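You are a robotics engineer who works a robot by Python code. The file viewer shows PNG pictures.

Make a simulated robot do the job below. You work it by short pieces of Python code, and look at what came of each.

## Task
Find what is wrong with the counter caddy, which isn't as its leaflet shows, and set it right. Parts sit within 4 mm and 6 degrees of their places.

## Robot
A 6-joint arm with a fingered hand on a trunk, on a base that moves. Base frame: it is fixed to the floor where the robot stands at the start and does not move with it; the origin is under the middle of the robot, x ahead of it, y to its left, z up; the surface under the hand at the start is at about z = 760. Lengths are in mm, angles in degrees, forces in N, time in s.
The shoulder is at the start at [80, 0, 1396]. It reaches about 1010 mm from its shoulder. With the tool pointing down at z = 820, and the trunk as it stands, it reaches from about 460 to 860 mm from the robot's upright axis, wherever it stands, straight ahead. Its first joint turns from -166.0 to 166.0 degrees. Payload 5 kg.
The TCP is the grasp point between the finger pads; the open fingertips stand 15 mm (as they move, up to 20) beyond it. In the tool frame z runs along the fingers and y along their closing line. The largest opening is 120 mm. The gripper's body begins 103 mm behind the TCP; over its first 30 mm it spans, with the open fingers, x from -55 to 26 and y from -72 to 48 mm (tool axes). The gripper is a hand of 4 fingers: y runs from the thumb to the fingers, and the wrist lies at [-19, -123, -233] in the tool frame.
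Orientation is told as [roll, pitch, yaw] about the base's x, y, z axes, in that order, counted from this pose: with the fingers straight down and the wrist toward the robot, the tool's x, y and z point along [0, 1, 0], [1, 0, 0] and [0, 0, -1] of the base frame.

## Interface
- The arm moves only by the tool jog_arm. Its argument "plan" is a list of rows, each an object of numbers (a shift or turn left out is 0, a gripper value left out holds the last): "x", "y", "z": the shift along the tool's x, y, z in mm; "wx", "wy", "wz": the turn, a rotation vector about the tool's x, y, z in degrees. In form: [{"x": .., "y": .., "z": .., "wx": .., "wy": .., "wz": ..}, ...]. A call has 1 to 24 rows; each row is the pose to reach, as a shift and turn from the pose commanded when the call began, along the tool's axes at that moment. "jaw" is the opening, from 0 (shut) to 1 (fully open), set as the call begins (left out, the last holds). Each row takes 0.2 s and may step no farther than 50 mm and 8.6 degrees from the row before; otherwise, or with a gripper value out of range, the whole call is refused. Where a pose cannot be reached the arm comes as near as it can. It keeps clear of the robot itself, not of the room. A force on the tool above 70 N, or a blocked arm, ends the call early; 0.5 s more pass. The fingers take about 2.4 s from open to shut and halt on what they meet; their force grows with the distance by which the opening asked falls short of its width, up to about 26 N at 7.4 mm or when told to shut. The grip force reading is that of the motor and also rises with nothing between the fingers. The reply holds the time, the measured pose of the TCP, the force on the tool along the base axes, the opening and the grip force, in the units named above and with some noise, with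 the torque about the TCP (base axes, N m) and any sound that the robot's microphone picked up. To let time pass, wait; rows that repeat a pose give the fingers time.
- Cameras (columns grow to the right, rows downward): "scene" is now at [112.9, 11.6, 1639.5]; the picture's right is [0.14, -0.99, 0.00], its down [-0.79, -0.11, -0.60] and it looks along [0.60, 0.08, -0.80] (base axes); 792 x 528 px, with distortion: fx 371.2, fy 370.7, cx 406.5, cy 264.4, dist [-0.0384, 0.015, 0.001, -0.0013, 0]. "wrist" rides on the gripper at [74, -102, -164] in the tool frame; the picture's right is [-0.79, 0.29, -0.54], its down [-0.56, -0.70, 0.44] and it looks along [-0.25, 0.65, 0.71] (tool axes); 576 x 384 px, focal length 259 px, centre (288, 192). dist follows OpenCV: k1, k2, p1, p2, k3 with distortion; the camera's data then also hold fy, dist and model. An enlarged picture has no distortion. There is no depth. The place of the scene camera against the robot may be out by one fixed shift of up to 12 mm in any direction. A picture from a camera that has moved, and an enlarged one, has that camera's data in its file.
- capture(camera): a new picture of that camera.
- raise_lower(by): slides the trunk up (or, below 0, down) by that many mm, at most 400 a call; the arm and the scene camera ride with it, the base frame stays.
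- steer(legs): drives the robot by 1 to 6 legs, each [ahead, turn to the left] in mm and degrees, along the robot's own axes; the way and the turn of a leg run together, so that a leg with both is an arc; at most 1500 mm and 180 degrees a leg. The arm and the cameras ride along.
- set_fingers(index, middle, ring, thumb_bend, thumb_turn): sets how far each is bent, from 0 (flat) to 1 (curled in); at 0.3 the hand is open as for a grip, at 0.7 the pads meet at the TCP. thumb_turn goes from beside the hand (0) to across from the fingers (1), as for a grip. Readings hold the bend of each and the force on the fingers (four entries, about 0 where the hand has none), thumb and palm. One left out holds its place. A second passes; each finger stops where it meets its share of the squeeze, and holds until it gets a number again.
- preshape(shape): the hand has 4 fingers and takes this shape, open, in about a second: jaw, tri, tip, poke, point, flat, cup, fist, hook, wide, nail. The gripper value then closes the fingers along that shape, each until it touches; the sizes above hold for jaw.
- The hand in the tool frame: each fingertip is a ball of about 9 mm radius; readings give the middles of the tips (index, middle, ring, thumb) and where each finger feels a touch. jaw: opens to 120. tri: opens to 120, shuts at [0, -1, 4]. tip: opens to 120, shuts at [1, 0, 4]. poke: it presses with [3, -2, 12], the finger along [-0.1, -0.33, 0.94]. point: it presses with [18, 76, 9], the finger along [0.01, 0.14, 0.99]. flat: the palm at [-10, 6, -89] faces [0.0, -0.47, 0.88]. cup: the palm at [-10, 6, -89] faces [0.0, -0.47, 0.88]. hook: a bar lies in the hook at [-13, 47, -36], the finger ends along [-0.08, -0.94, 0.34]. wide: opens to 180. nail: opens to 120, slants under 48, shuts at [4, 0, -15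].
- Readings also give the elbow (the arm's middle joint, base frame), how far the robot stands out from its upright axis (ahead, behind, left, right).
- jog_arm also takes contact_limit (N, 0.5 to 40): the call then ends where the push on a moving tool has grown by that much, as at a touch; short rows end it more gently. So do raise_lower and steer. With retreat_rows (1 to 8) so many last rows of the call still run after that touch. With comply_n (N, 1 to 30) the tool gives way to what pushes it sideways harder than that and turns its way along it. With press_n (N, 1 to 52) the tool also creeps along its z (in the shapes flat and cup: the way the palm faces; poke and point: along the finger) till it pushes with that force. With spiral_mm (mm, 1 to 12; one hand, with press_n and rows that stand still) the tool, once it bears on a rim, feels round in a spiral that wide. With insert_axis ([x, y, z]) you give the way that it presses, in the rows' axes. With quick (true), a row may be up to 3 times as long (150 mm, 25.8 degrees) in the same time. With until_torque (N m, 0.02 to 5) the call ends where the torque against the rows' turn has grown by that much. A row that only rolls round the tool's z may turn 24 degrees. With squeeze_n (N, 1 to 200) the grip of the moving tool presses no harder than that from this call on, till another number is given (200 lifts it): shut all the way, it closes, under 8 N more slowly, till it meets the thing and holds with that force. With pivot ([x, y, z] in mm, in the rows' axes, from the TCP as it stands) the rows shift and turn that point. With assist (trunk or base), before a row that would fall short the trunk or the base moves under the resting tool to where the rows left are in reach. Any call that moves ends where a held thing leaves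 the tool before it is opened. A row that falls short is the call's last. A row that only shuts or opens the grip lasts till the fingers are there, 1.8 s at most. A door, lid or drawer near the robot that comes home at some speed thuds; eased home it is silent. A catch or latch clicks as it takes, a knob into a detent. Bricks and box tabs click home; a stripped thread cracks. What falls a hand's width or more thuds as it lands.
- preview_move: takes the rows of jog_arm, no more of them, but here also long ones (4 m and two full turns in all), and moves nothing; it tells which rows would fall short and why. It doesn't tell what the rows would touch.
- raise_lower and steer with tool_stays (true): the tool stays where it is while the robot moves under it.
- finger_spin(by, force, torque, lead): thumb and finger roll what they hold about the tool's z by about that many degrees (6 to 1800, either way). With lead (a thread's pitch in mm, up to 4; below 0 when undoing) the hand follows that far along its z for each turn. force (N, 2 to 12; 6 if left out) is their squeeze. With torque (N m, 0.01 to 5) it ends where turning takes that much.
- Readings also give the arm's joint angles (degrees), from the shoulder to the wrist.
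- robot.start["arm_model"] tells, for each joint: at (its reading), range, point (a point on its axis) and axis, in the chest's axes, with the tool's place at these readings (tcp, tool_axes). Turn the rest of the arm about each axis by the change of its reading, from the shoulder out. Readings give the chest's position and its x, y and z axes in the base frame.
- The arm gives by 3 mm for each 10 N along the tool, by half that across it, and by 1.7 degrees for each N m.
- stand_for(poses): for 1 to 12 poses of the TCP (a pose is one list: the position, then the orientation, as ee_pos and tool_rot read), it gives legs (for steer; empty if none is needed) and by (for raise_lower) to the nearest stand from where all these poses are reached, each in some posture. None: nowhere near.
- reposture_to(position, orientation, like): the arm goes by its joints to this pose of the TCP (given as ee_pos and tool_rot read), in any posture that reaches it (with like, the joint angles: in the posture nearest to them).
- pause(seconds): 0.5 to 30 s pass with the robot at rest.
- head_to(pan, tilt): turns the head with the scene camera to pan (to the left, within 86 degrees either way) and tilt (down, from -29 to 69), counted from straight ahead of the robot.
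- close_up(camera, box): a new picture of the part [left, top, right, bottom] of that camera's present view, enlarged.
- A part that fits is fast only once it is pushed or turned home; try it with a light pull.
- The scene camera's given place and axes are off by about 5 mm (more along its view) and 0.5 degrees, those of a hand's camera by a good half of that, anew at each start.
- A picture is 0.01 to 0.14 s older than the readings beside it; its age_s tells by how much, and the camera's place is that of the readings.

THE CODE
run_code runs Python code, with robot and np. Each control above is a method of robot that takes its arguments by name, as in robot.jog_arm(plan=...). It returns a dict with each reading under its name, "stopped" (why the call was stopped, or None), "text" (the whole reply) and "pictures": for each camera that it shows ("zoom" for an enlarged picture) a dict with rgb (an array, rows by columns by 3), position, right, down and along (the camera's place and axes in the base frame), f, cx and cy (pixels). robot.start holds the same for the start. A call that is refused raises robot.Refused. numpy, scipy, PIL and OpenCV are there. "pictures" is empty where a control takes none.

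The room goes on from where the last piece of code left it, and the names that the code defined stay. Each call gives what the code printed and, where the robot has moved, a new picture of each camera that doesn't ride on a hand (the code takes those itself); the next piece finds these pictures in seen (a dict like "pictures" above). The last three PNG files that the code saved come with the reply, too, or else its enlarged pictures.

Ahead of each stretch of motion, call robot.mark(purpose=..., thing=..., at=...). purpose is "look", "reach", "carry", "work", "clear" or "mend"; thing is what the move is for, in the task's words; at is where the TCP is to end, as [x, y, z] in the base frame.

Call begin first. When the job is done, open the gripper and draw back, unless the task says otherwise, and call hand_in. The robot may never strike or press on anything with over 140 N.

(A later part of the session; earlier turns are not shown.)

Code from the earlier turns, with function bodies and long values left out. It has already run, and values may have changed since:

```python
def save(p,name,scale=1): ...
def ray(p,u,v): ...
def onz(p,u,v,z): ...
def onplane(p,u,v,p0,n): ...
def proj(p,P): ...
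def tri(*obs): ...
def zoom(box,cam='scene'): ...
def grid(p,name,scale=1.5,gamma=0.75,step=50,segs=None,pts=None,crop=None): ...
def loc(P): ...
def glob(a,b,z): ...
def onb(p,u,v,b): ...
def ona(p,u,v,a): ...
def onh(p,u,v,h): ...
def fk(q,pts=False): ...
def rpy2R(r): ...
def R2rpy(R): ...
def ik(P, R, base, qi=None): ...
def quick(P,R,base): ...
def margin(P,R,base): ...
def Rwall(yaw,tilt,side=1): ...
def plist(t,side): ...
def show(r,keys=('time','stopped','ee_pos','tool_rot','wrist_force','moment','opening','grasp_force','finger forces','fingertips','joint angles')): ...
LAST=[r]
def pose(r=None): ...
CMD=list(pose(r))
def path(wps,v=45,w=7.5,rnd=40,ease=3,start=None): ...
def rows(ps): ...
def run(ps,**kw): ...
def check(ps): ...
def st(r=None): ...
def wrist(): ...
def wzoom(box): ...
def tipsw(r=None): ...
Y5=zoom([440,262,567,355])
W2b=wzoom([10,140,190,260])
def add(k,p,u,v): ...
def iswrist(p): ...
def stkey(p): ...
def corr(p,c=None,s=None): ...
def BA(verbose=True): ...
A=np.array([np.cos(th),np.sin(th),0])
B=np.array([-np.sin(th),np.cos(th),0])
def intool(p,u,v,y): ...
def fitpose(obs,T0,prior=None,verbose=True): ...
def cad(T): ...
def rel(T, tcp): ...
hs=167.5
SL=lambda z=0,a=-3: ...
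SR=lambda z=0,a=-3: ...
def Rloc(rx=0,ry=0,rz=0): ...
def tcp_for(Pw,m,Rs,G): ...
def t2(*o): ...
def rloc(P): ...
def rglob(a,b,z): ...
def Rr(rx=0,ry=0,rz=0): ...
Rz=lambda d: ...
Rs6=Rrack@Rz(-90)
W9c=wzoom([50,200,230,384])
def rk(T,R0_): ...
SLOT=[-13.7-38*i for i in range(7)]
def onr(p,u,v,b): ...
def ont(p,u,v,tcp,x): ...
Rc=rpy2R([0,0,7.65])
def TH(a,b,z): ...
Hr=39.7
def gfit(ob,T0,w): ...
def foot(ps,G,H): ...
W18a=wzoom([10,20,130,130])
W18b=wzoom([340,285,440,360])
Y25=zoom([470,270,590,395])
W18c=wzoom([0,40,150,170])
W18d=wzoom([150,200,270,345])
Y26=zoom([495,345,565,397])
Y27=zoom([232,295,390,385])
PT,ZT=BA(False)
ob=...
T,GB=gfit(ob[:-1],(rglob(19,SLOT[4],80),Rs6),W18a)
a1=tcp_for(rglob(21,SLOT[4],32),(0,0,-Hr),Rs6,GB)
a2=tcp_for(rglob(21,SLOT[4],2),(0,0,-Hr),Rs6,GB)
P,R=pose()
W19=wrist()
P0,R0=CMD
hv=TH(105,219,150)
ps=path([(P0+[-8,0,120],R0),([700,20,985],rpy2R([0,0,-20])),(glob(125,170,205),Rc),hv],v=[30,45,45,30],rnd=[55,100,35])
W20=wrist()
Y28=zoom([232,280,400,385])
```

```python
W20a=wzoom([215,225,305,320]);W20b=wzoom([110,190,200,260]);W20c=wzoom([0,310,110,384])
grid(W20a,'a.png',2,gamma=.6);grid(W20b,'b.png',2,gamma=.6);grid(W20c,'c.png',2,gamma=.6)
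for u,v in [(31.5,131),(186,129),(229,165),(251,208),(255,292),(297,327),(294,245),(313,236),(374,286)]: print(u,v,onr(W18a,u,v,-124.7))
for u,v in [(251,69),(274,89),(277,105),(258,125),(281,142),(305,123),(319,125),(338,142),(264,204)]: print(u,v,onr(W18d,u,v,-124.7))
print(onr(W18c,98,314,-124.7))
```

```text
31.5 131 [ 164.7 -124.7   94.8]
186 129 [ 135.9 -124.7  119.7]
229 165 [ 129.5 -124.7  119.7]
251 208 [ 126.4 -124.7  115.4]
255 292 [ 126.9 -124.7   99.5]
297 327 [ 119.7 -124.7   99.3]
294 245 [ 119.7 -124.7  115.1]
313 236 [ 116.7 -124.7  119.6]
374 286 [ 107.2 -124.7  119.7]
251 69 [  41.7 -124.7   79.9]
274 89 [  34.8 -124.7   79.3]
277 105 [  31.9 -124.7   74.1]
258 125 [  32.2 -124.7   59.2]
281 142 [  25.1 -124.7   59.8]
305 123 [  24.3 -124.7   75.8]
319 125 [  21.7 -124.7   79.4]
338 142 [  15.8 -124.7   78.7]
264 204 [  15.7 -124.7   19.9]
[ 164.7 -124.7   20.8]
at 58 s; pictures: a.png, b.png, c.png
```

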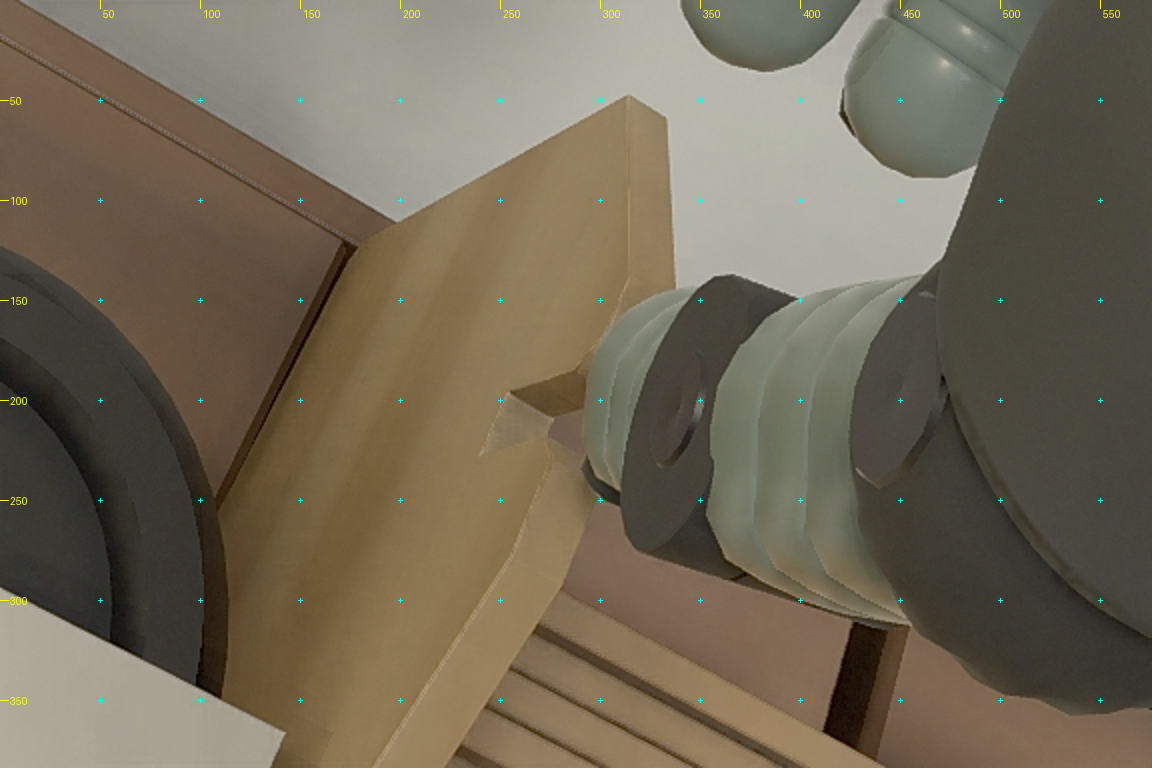

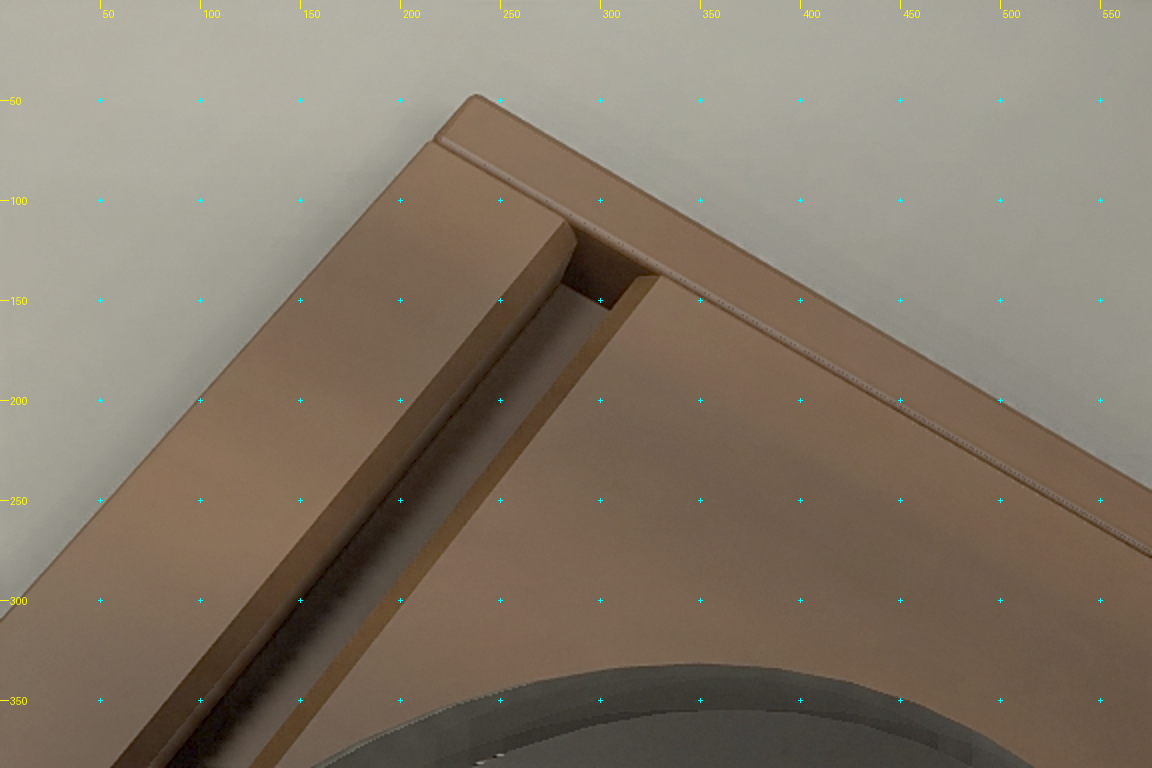

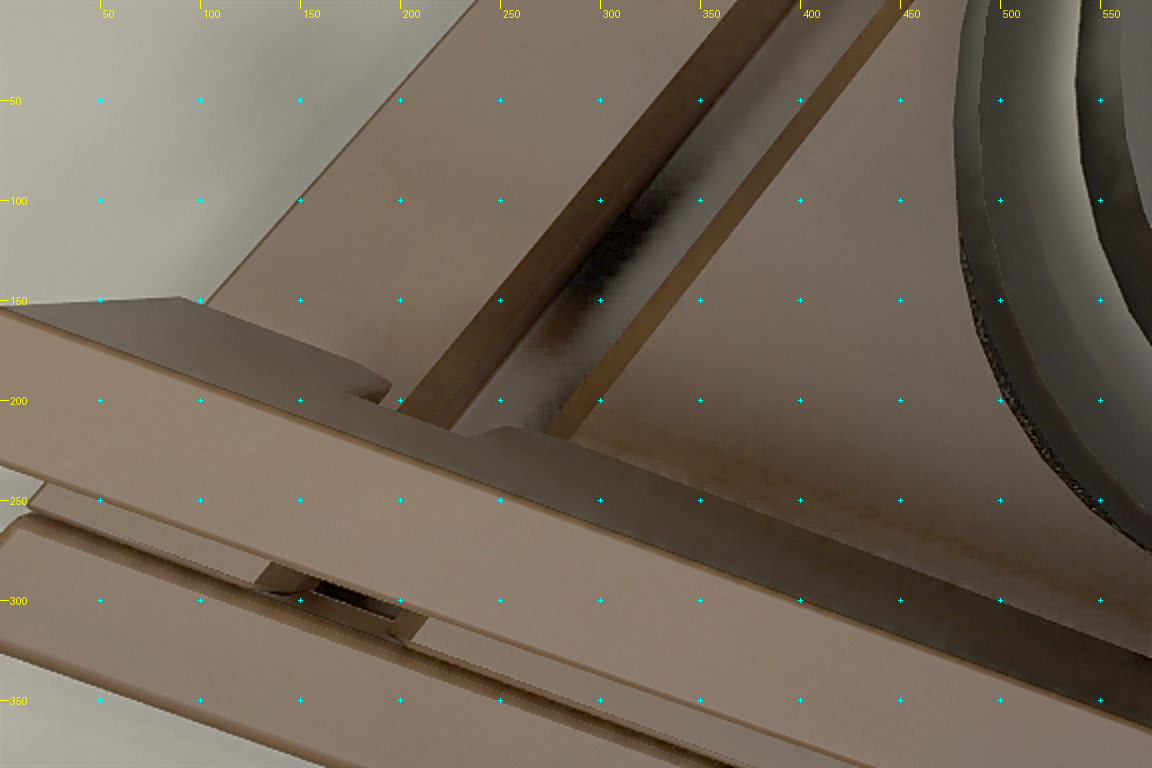

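```python
new={'g0 BL':[(W20b,281,110),(Y27,167,166)],'g0 BR':[(W20b,330,138),(Y27,187,166)],'g0 FL':[(W20c,126,292),(Y27,98,436)],'g0 FR':[(W20c,205,322),(Y27,118,436)],'d3 rear L':[(W20a,314,47.5),(Y27,315,96)],'d3 rear R':[(W20a,333,59),(Y27,326,96)]}
for k,o in new.items():
    for x in o: add(k,*x)
for x in [('BLtop',W20b,238,46),('leaf BL',W20,254,197),('bail BL',W20,117.3,262),('bail FL',W20,97,286.5),('bail BR',W20,223.5,315),('bail FR',W20,214,340.5),('stir BR',W20,316,331)]: add(*x)
PT,ZT=BA(False)
for k in list(new)+['BLtop','FLtop','FRtop','BRtop','rim F','rim B']: print(k,loc(PT[k]))
c=corr(W20a)
for u,v in [(314,47.5),(315,139),(255,195),(240,228),(275,230),(257,278),(183,119)]: print(u,v,onb(c,u,v,222.2))
zd=np.mean([loc(PT[k])[2] for k in new if k[0]=='g']);print(zd,[onh(corr(w),u,v,zd)[:2] for w,u,v in [(W20b,281,110),(W20b,330,138),(W20c,126,292),(W20c,205,322)]])
print('groove floor',[onb(corr(W20b),281,141,322.3),onb(corr(W20b),305,155,315.3)])
```

```text
scene [-2.4, -5.38, -3.16, 0.01, 0.3, -0.24] 
wrist [-0.61, -0.35, 1.77, 0.15, 0.25, 0.11] table 762.7 cost 59.8 known res [0.7 0.3 1.6 2.6 1.3]
g0 BL [154.2 323.7  27.7]
g0 BR [154.8 313.2  26.7]
g0 FL [  5.1 323.6  23.3]
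g0 FR [  5.1 312.8  24.3]
d3 rear L [149.1 221.4 113.9]
d3 rear R [149.3 215.9 113.6]
BLtop [162.7 338.2  24.3]
FLtop [ -0.3 338.3  22.8]
FRtop [ 1.3 -0.7 22.6]
BRtop [165.3   0.2  22. ]
rim F [ 6.8 -0.  22.9]
rim B [159.4   0.1  23. ]
314 47.5 [147.6 222.2 116.3]
315 139 [117.1 222.2 138.4]
255 195 [110.  222.2 117.9]
240 228 [102.9 222.2 117.2]
275 230 [ 98.5 222.2 136.3]
257 278 [ 89.1 222.2 136.7]
183 119 [155.6 222.2  30.6]
25.483594083196834 [array([155.2, 323.9]), array([155.3, 313.3]), array([  5.2, 323.3]), array([  5.2, 312.7])]
groove floor [array([158.1, 322.3,   5.5]), array([151.1, 315.3,  22.1])]
at 58 s; pictures: none, as the robot has not moved
```

```python
W20d=wzoom([210,238,258,270]);grid(W20d,'a.png',2,gamma=.55)
Y29=zoom([292,304,325,326]);grid(Y29,'b.png',1.5,gamma=.55)
```

```text
at 58 s; pictures: a.png, b.png
```

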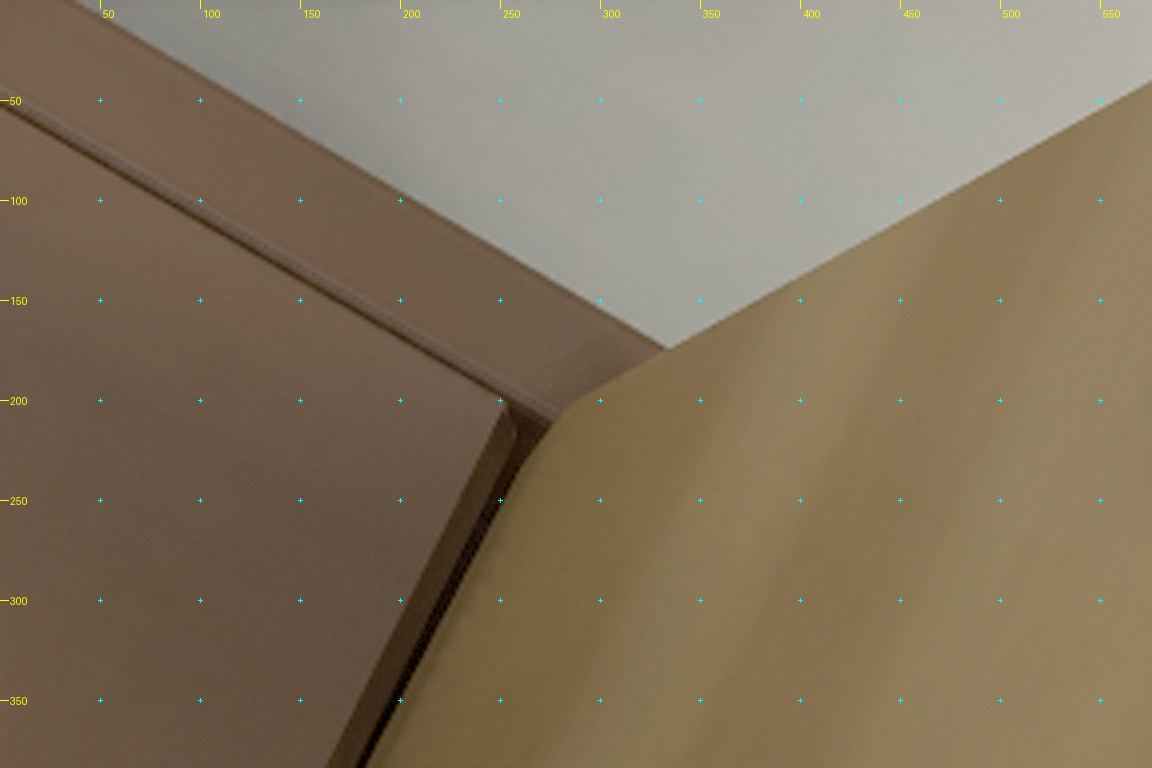

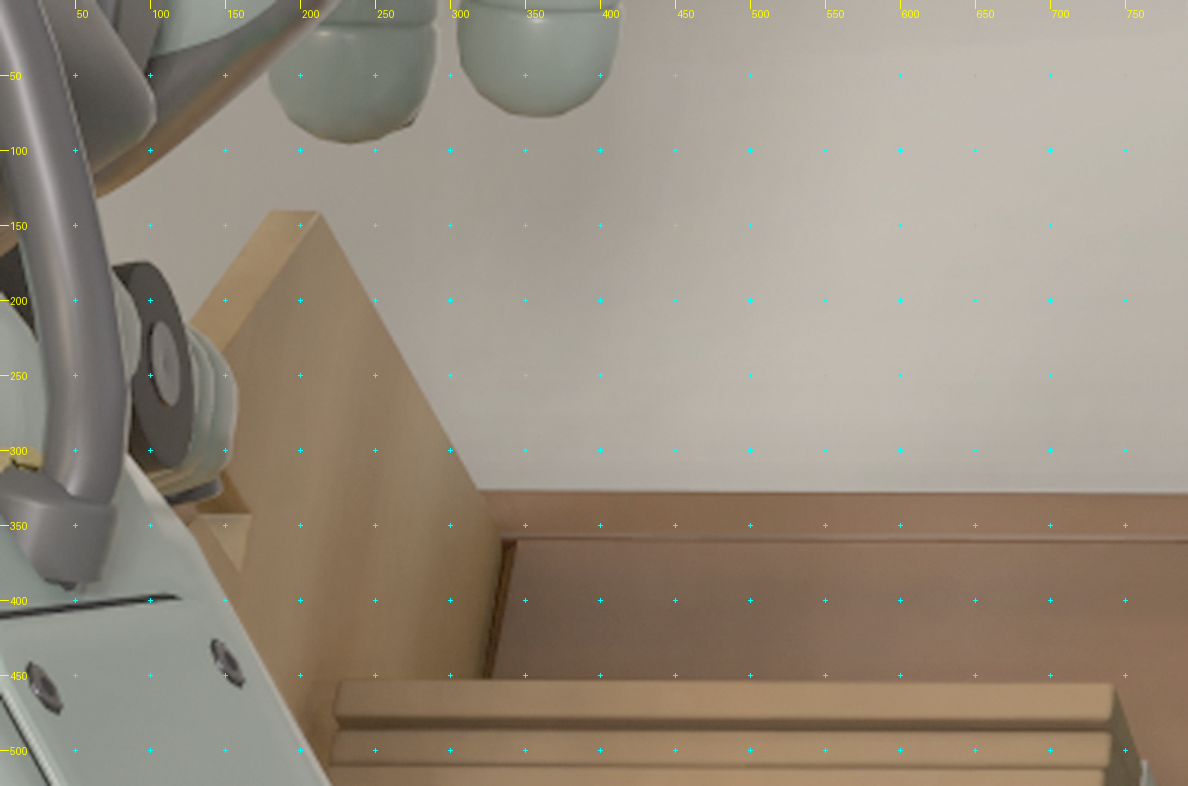

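```python
CMD[:]=pose();Rc=CMD[1].copy();thumb=np.array(LAST[0]['fingertips'][3]);print(loc(tipsw()[3]))
r=run(path([TH(105.5,218.8,144),TH(109,218.8,136),TH(109.5,218.8,129)],v=3,rnd=2,ease=1),contact_limit=5);st();print('thumb',loc(tipsw()[3]))
Rc=rpy2R([0,0,7.65])
W21=wzoom([205,215,315,325]);grid(W21,'a.png',2,gamma=.6)
```

```text
[105.7 218.2 149.5]
STOPPED stopped in row 9: the force on the tool changed by as much as was asked; the commanded pose now lies on the row's line, as far along as the tool got
t 60.6 P [702.8 353.3 900.2] rpy [0.3, 0.4, 7.6] dP [0. 0. 0.] dR [0. 0. 0.] F [0.6, 0.4, 0.3] M [0.03, 0.01, 0.0] open 24.8 gf 0.1 ff [0.1, 0.0, 0.0, 0.0, 0.0, 0.0] 
 tips [[8.1, 20.8, 4.3], [-14.3, 21.0, 4.6], [-35.3, 21.0, 0.1], [-0.1, -22.0, 3.2]] bend [0.62, 0.62, 0.62, 0.61, 1.0] q [-43.6, 12.6, 0.0, 98.0, -20.8, -80.1, 34.1]
  >> stopped in row 9: the force on the tool changed by as much as was asked; the commanded pose now lies on the row's line, as far along as the tool got
thumb [108.3 219.3 137.2]
at 61 s; pictures: scene, a.png
```

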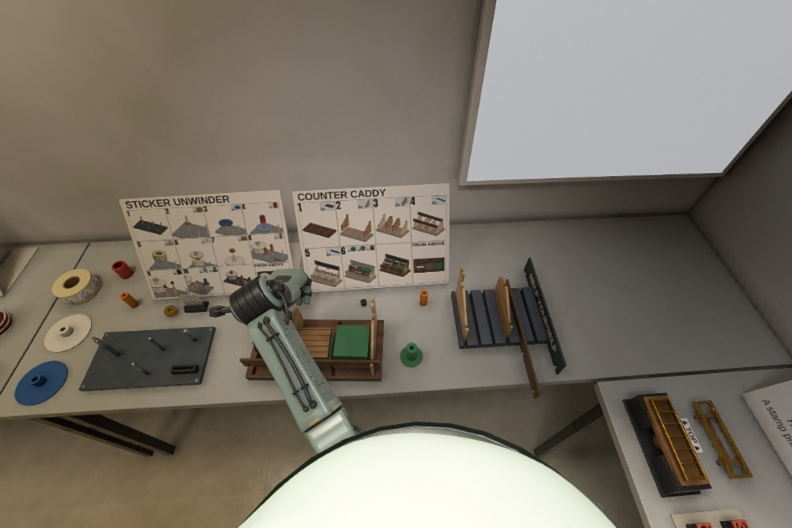

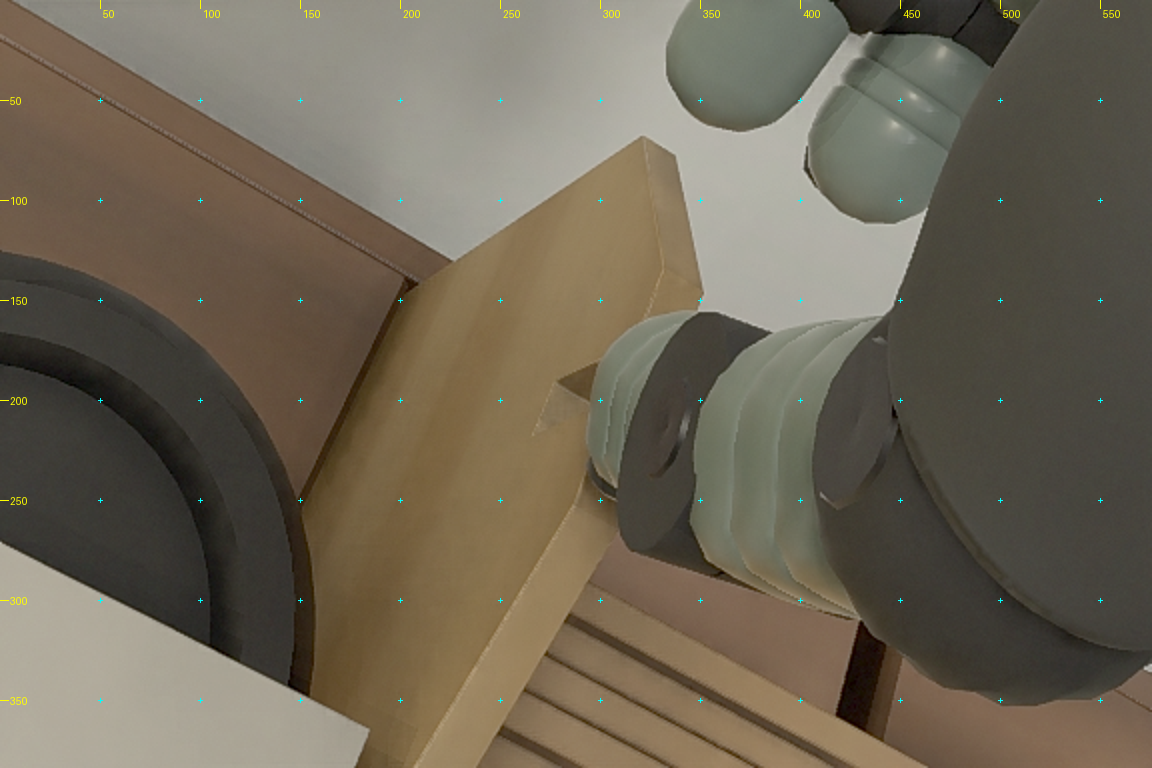

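```python
print(onb(corr(W21),321,68,221.6),onb(corr(W21),277,191,221.6))
CMD[:]=pose();P0,R0=CMD
hv=(glob(-2,171.5,105),Rc)
ps=path([(P0+[0,0,16],R0),(glob(70,171.5,155),Rc),(glob(-2,171.5,130),Rc),hv],v=[12,35,35,15],rnd=[8,30,14],ease=2);check(ps)
robot.mark(purpose='reach',thing='stirrer pack in the counter caddy',at=glob(-2,171.5,100).tolist())
r=run(ps,jaw=0.42);st();print([loc(t) for t in tipsw()])
W22=wrist();grid(W22,'a.png',2,gamma=.6)
```

```text
[158.9 221.6  98.4] [120.3 221.6 102.7]
9 rows, min margin 29.6
t 62.6 P [578.  286.4 864.4] rpy [-0.1, -0.1, 7.6] dP [ 0.  -1.8 -0.6] dR [-0.1 -0.1 -0.1] F [0.0, -0.5, 0.8] M [0.01, 0.02, 0.0] open 46.8 gf 0.0 ff [0.0, 0.0, 0.1, 0.0, 0.0, 0.1] 
 tips [[7.2, 33.5, 4.6], [-14.6, 34.6, 5.5], [-35.5, 34.5, 0.5], [-0.2, -35.2, 4.5]] bend [0.53, 0.53, 0.53, 0.54, 1.0] q [-50.7, -7.1, 0.0, 114.8, -24.8, -79.9, 41.4]
[array([ 31.3, 176.9,  99.8]), array([ 32.4, 155.1,  99. ]), array([ 32.2, 134.2, 104. ]), array([-37.4, 169.5,  99.8])]
at 63 s; pictures: scene, a.png
```

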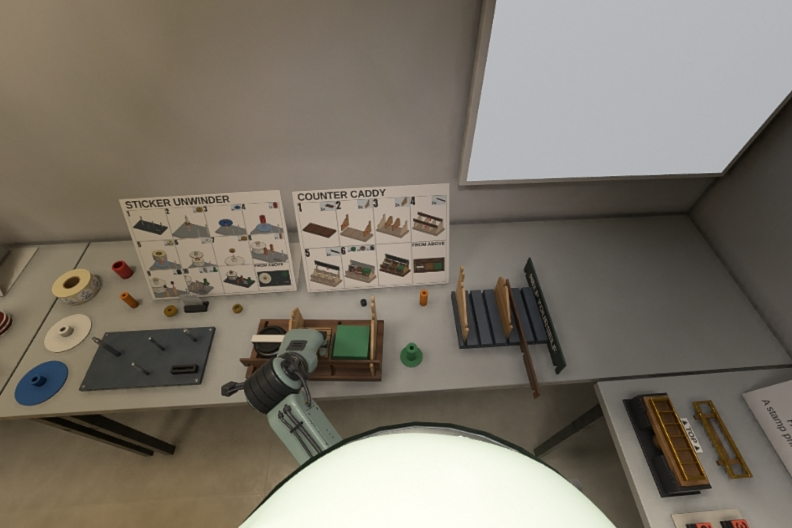

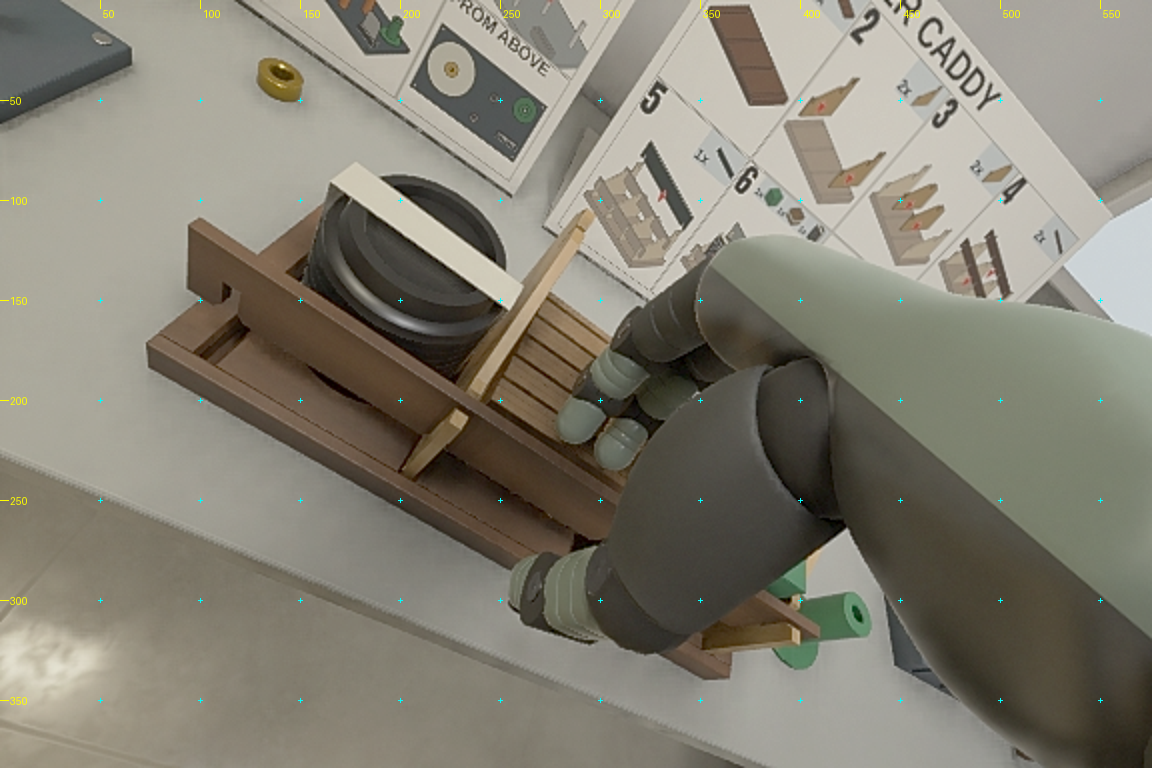

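```python
robot.mark(purpose='work',thing='stirrer pack in the counter caddy',at=glob(32,172,100).tolist())
CMD[:]=pose();P0,R0=CMD
Pa=P0+2*B-[0,0,3]
ps=[(Pa,R0)]*4+[(Pa+s*A,R0) for s in (1.5,4,8,12.5,17,21.5,26,30,33,34.5)]
r=run(ps,press_n=4);CMD[:]=pose();st();print([loc(t) for t in tipsw()])
W23=wrist();grid(W23,'a.png',2,gamma=.6)
Y30=zoom([232,280,400,385]);grid(Y30,'b.png')
```

```text
t 65.7 P [611.  293.6 861.6] rpy [0.2, -0.2, 7.6] dP [0. 0. 0.] dR [0. 0. 0.] F [-1.2, -0.3, 3.2] M [0.08, -0.09, 0.02] open 50.1 gf 0.1 ff [3.6, 0.1, 0.0, 0.0, 0.1, 0.0] 
 tips [[8.1, 34.5, 4.7], [-14.6, 34.6, 5.5], [-35.5, 34.5, 0.5], [-0.2, -35.2, 4.5]] bend [0.53, 0.53, 0.53, 0.54, 1.0] q [-47.2, -3.4, 0.0, 110.4, -23.3, -77.7, 38.7]
  >> touch: [[11.3, 37.7, 15.6], -, -, -]
[array([ 66. , 180.5,  97. ]), array([ 66. , 157.8,  96.2]), array([ 65.9, 136.9, 101.1]), array([ -3.7, 172.3,  97. ])]
at 66 s; pictures: scene, a.png, b.png
```

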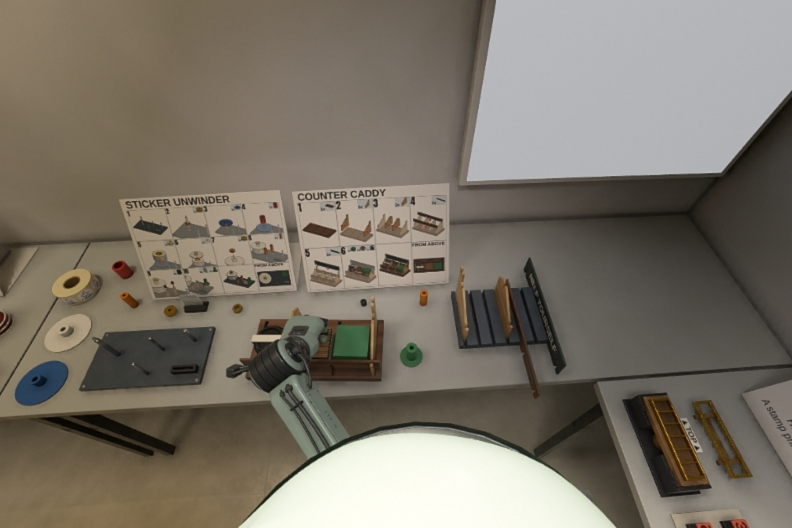

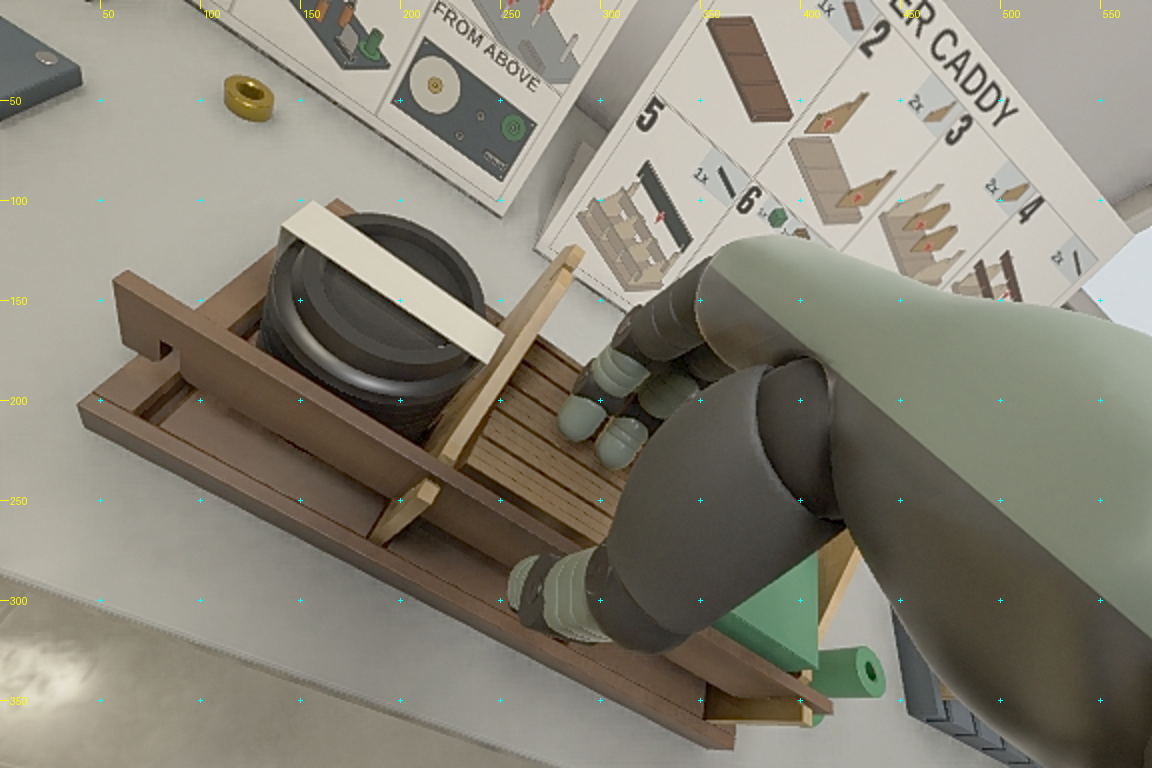

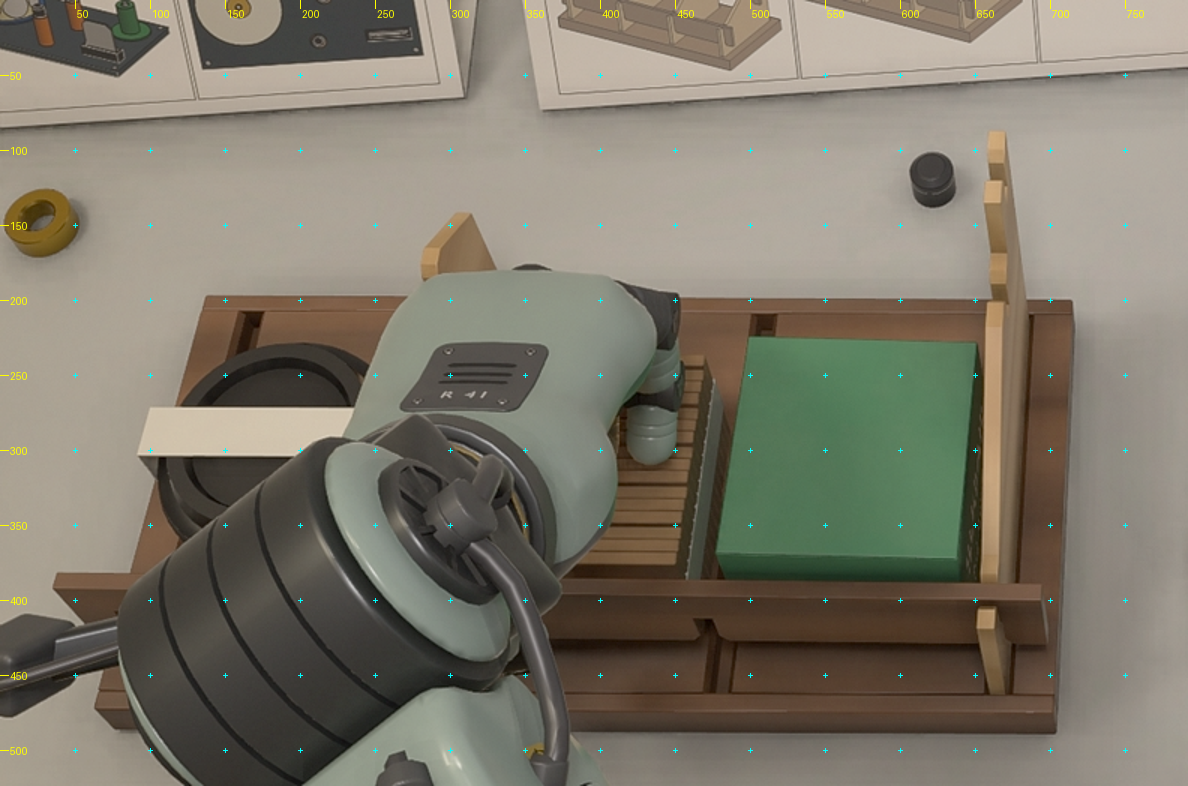

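```python
robot.mark(purpose='work',thing='stirrer pack in the counter caddy',at=glob(10,169,88).tolist())
P0,R0=CMD;R0=rpy2R([-1.5,0,7.65]);z0=loc(P0)[2]
r=run(path([(P0+[0,0,5]-3*A,R0),(glob(-11,169,z0+5),R0),(glob(-14.5,169,z0+1.5),R0)],v=[5,14,4],rnd=3,ease=1));st()
CMD[:]=pose();P0,R0=CMD;print(loc(P0))
Pa=glob(-14.5,169,z0)
ps=[(Pa,R0)]*2+[(Pa+s*A,R0) for s in (0.7,1.5,2.5,3.5,5,6.5,8,10)]
r=run(ps,press_n=3);CMD[:]=pose();st();print([loc(t) for t in tipsw()])
W24=wrist();grid(W24,'a.png',2,gamma=.6)
Y31=zoom([232,280,400,385]);grid(Y31,'b.png')
```

```text
t 67.4 P [567.6 283.1 861. ] rpy [-1.7, -0.3, 7.7] dP [ 1.7 -1.  -2.1] dR [-0.2 -0.3  0. ] F [0.2, 0.0, 0.5] M [-0.01, -0.01, -0.01] open 50.3 gf 0.1 ff [0.1, 0.0, 0.0, 0.0, 0.0, 0.0] 
 tips [[7.6, 34.7, 5.4], [-14.6, 34.6, 5.5], [-35.5, 34.5, 0.5], [-0.2, -35.2, 4.5]] bend [0.53, 0.53, 0.53, 0.54, 1.0] q [-52.7, -7.8, 0.0, 114.9, -26.8, -80.9, 42.5]
[-13.  167.8 101. ]
t 69.9 P [574.5 286.4 859. ] rpy [-2.0, -0.1, 7.7] dP [0. 0. 0.] dR [0. 0. 0.] F [-2.6, -0.2, 3.9] M [0.06, -0.03, 0.03] open 49.0 gf 0.1 ff [4.1, 0.0, 0.0, 0.0, 0.0, 0.0] 
 tips [[8.5, 32.2, 5.5], [-14.6, 34.6, 5.5], [-35.5, 34.5, 0.5], [-0.2, -35.2, 4.5]] bend [0.55, 0.53, 0.53, 0.54, 1.0] q [-51.9, -6.7, 0.0, 113.7, -26.6, -80.7, 41.8]
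  >> touch: [[12.9, 34.4, 12.9], -, -, -]
[array([ 26.5, 178.5,  93.3]), array([ 28.9, 155.4,  94.1]), array([ 28.8, 134.7,  99.8]), array([-40.9, 169.8,  94.4])]
at 70 s; pictures: scene, a.png, b.png
```

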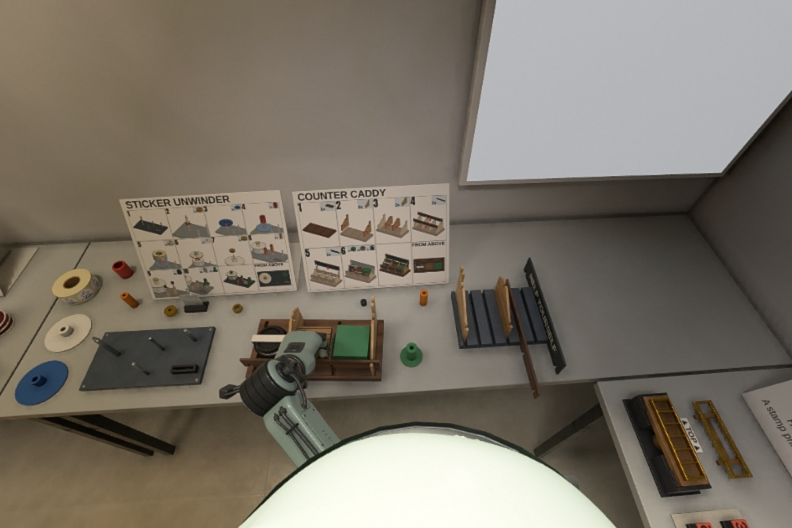

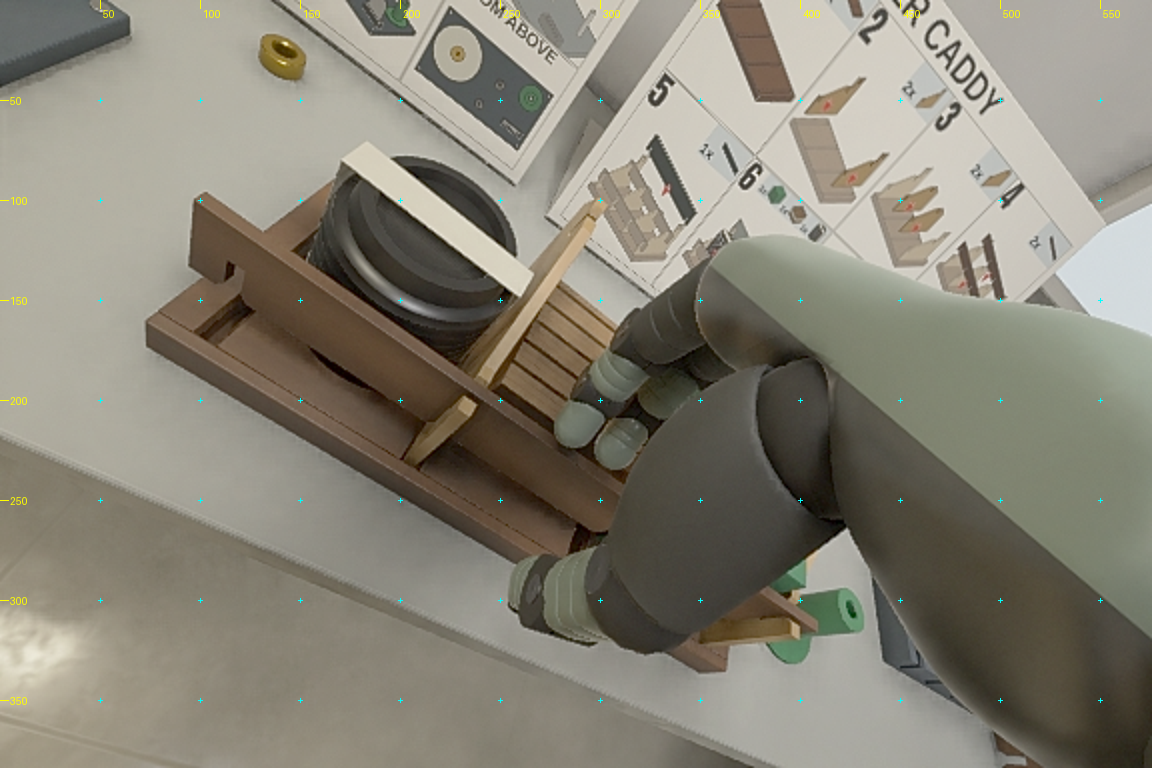

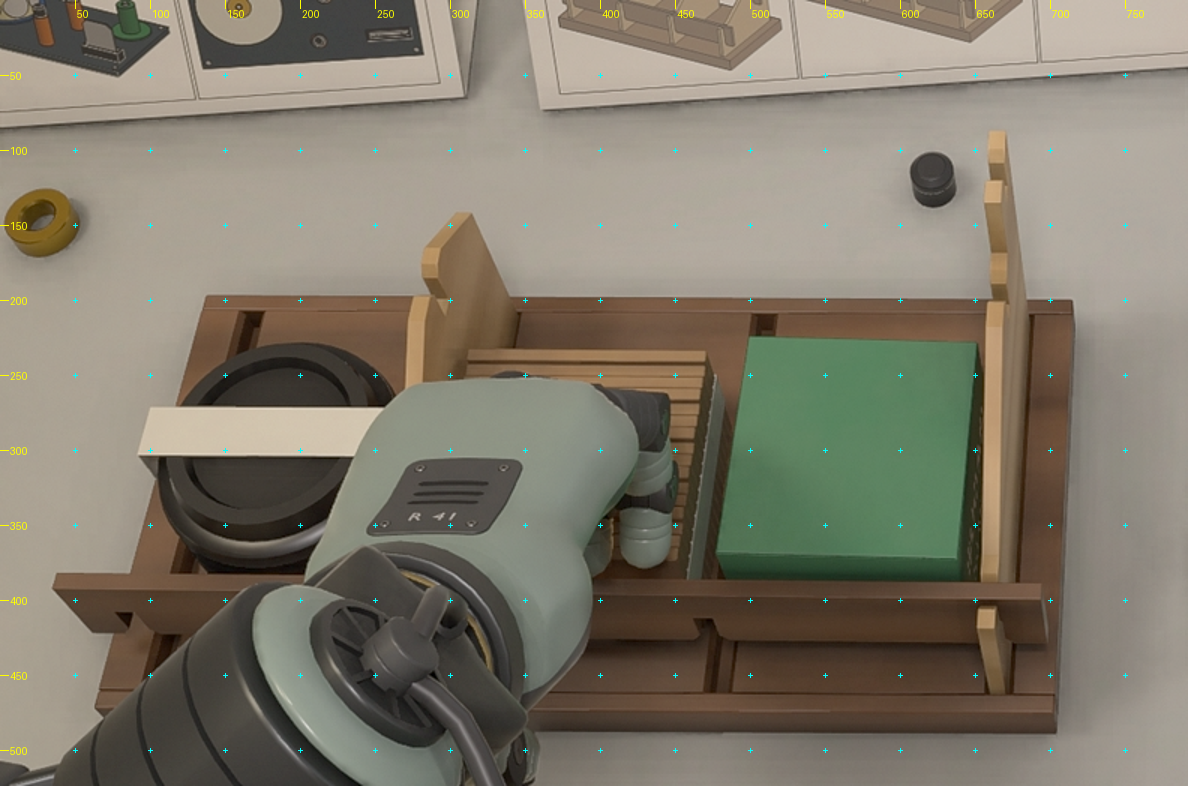

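```python
P0,R0=CMD;print(loc(P0));a0,b0,z0=loc(P0)
ps=path([(glob(a0+8,b0,z0-0.3),R0),(glob(a0+14,b0,z0-6),R0),(glob(16.5,b0,88),R0)],v=3,rnd=3,ease=1)
r=run(ps,contact_limit=8);st();print([loc(t) for t in tipsw()])
W25=wrist();grid(W25,'a.png',2,gamma=.6)
Y32=zoom([232,280,400,385]);grid(Y32,'b.png')
```

```text
[ -5.7 170.2  99. ]
STOPPED stopped in row 7: the force on the tool changed by as much as was asked; the commanded pose now lies on the row's line, as far along as the tool got
t 71.8 P [589.2 288.4 858.2] rpy [-2.1, -0.7, 7.6] dP [0. 0. 0.] dR [0. 0. 0.] F [-2.3, 0.2, 2.9] M [0.04, -0.06, -0.02] open 49.7 gf 0.1 ff [2.5, 0.2, 0.1, 0.0, 0.0, 0.0] 
 tips [[8.4, 34.2, 5.7], [-13.8, 35.4, 4.6], [-35.5, 34.5, 0.5], [-0.2, -35.2, 4.5]] bend [0.53, 0.53, 0.53, 0.54, 1.0] q [-50.6, -5.6, 0.0, 112.2, -26.4, -79.4, 40.9]
  >> touch: [[3.1, 37.7, 13.5], -, -, -]
  >> stopped in row 7: the force on the tool changed by as much as was asked; the commanded pose now lies on the row's line, as far along as the tool got
[array([ 43.4, 178.4,  92.6]), array([ 44.6, 156.2,  94.5]), array([ 43.6, 134.7,  99.4]), array([-26. , 169.9,  93.3])]
at 72 s; pictures: scene, a.png, b.png
```

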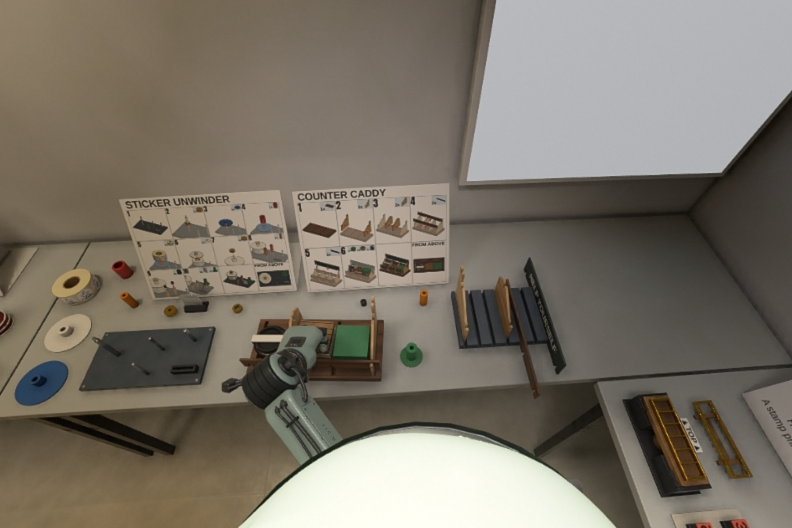

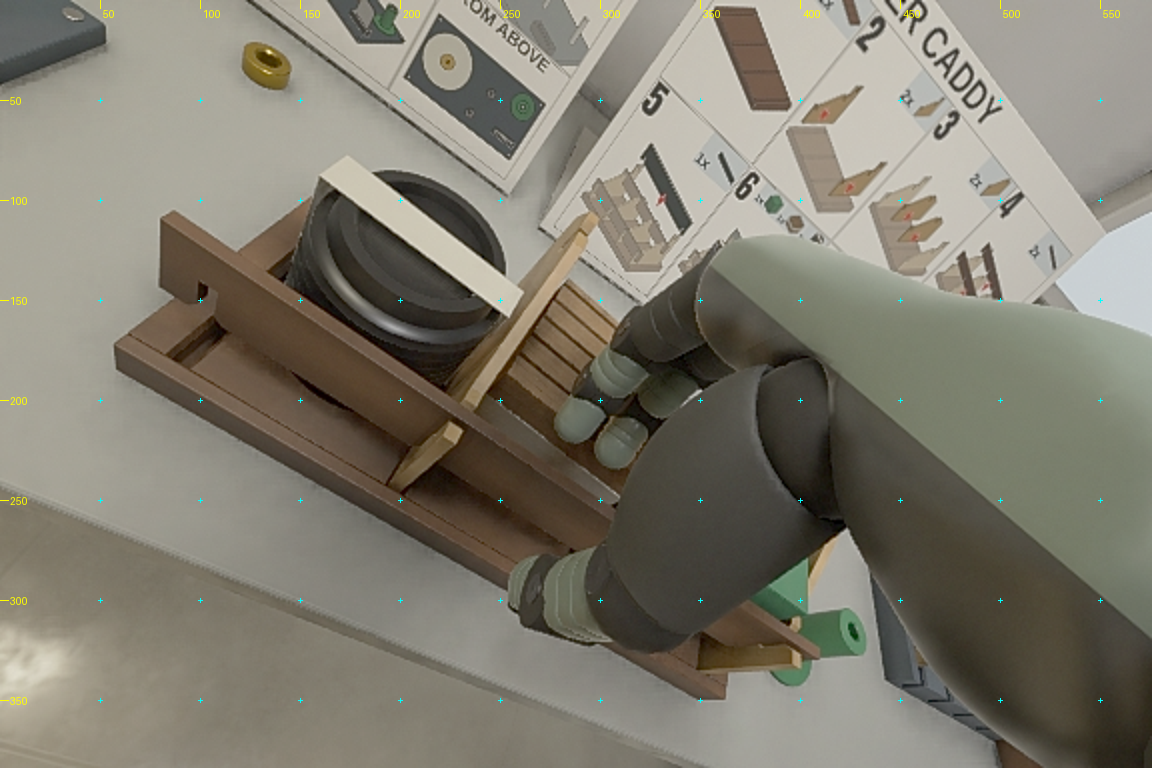

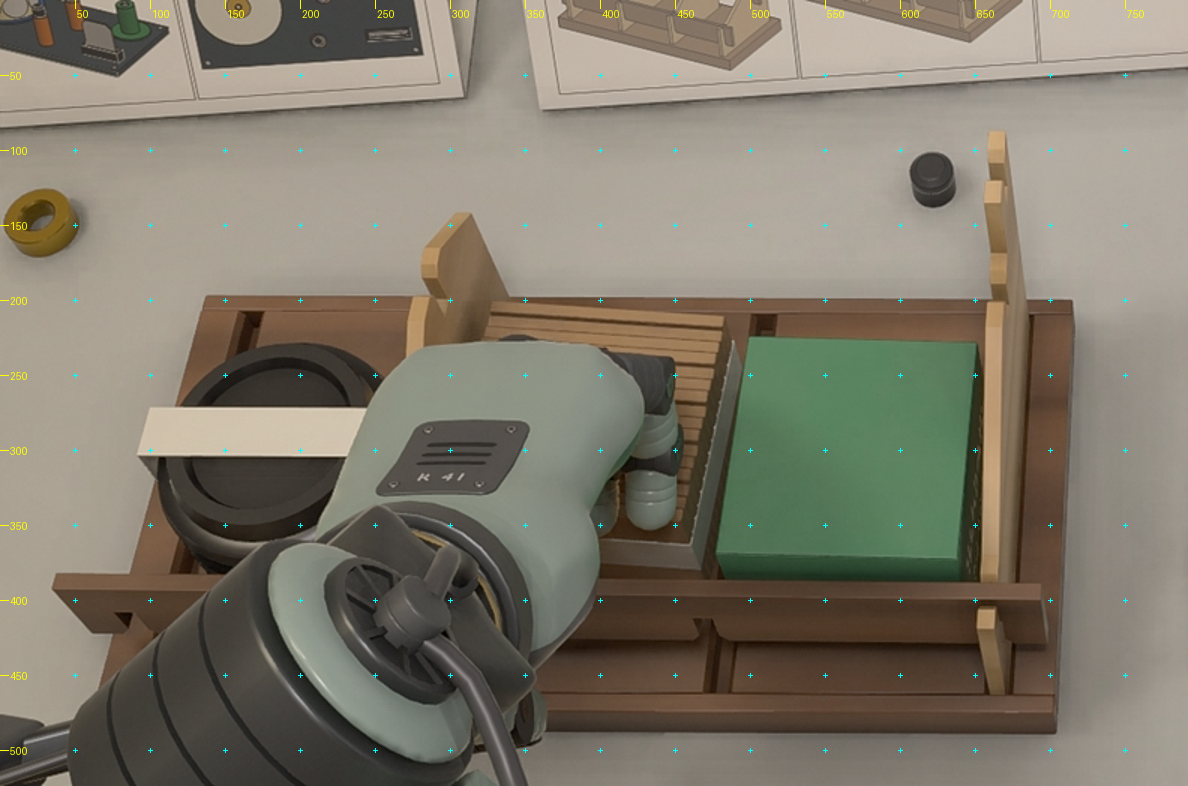

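```python
P0,R0=CMD;a0,b0,z0=loc(P0);R1=rpy2R([0,0,7.65])
ps=path([(glob(0,b0+3,z0+0.5),R1),(glob(-0.3,b0+5,90.5),R1),(glob(6,b0+5,88.5),R1),(glob(17,b0+5,87.5),R1)],v=3.5,rnd=2,ease=1)
r=run(ps,contact_limit=7);st();print([loc(t) for t in tipsw()])
W26=wrist();grid(W26,'a.png',2,gamma=.6)
Y33=zoom([232,280,400,385]);grid(Y33,'b.png')
```

```text
STOPPED stopped in row 9: the force on the tool changed by as much as was asked; the commanded pose now lies on the row's line, as far along as the tool got
t 74.0 P [581.3 292.2 850.7] rpy [-0.2, -0.3, 7.5] dP [0. 0. 0.] dR [0. 0. 0.] F [-4.2, -1.1, 3.6] M [0.02, -0.26, -0.06] open 48.7 gf 0.1 ff [0.0, 6.5, 0.1, 0.0, 0.0, 0.0] 
 tips [[8.4, 34.2, 5.7], [-14.3, 31.3, 5.0], [-34.6, 36.1, 0.5], [-0.2, -35.2, 4.5]] bend [0.53, 0.54, 0.53, 0.54, 1.0] q [-50.8, -6.4, 0.0, 111.8, -25.2, -77.8, 42.6]
  >> touch: [-, [-14.8, 46.2, 5.3], -, -]
  >> stopped in row 9: the force on the tool changed by as much as was asked; the commanded pose now lies on the row's line, as far along as the tool got
[array([ 36.1, 183.3,  85.1]), array([ 33.1, 160.6,  85.9]), array([ 37.8, 140.3,  90.5]), array([-33.4, 174.9,  86. ])]
at 74 s; pictures: scene, a.png, b.png
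```

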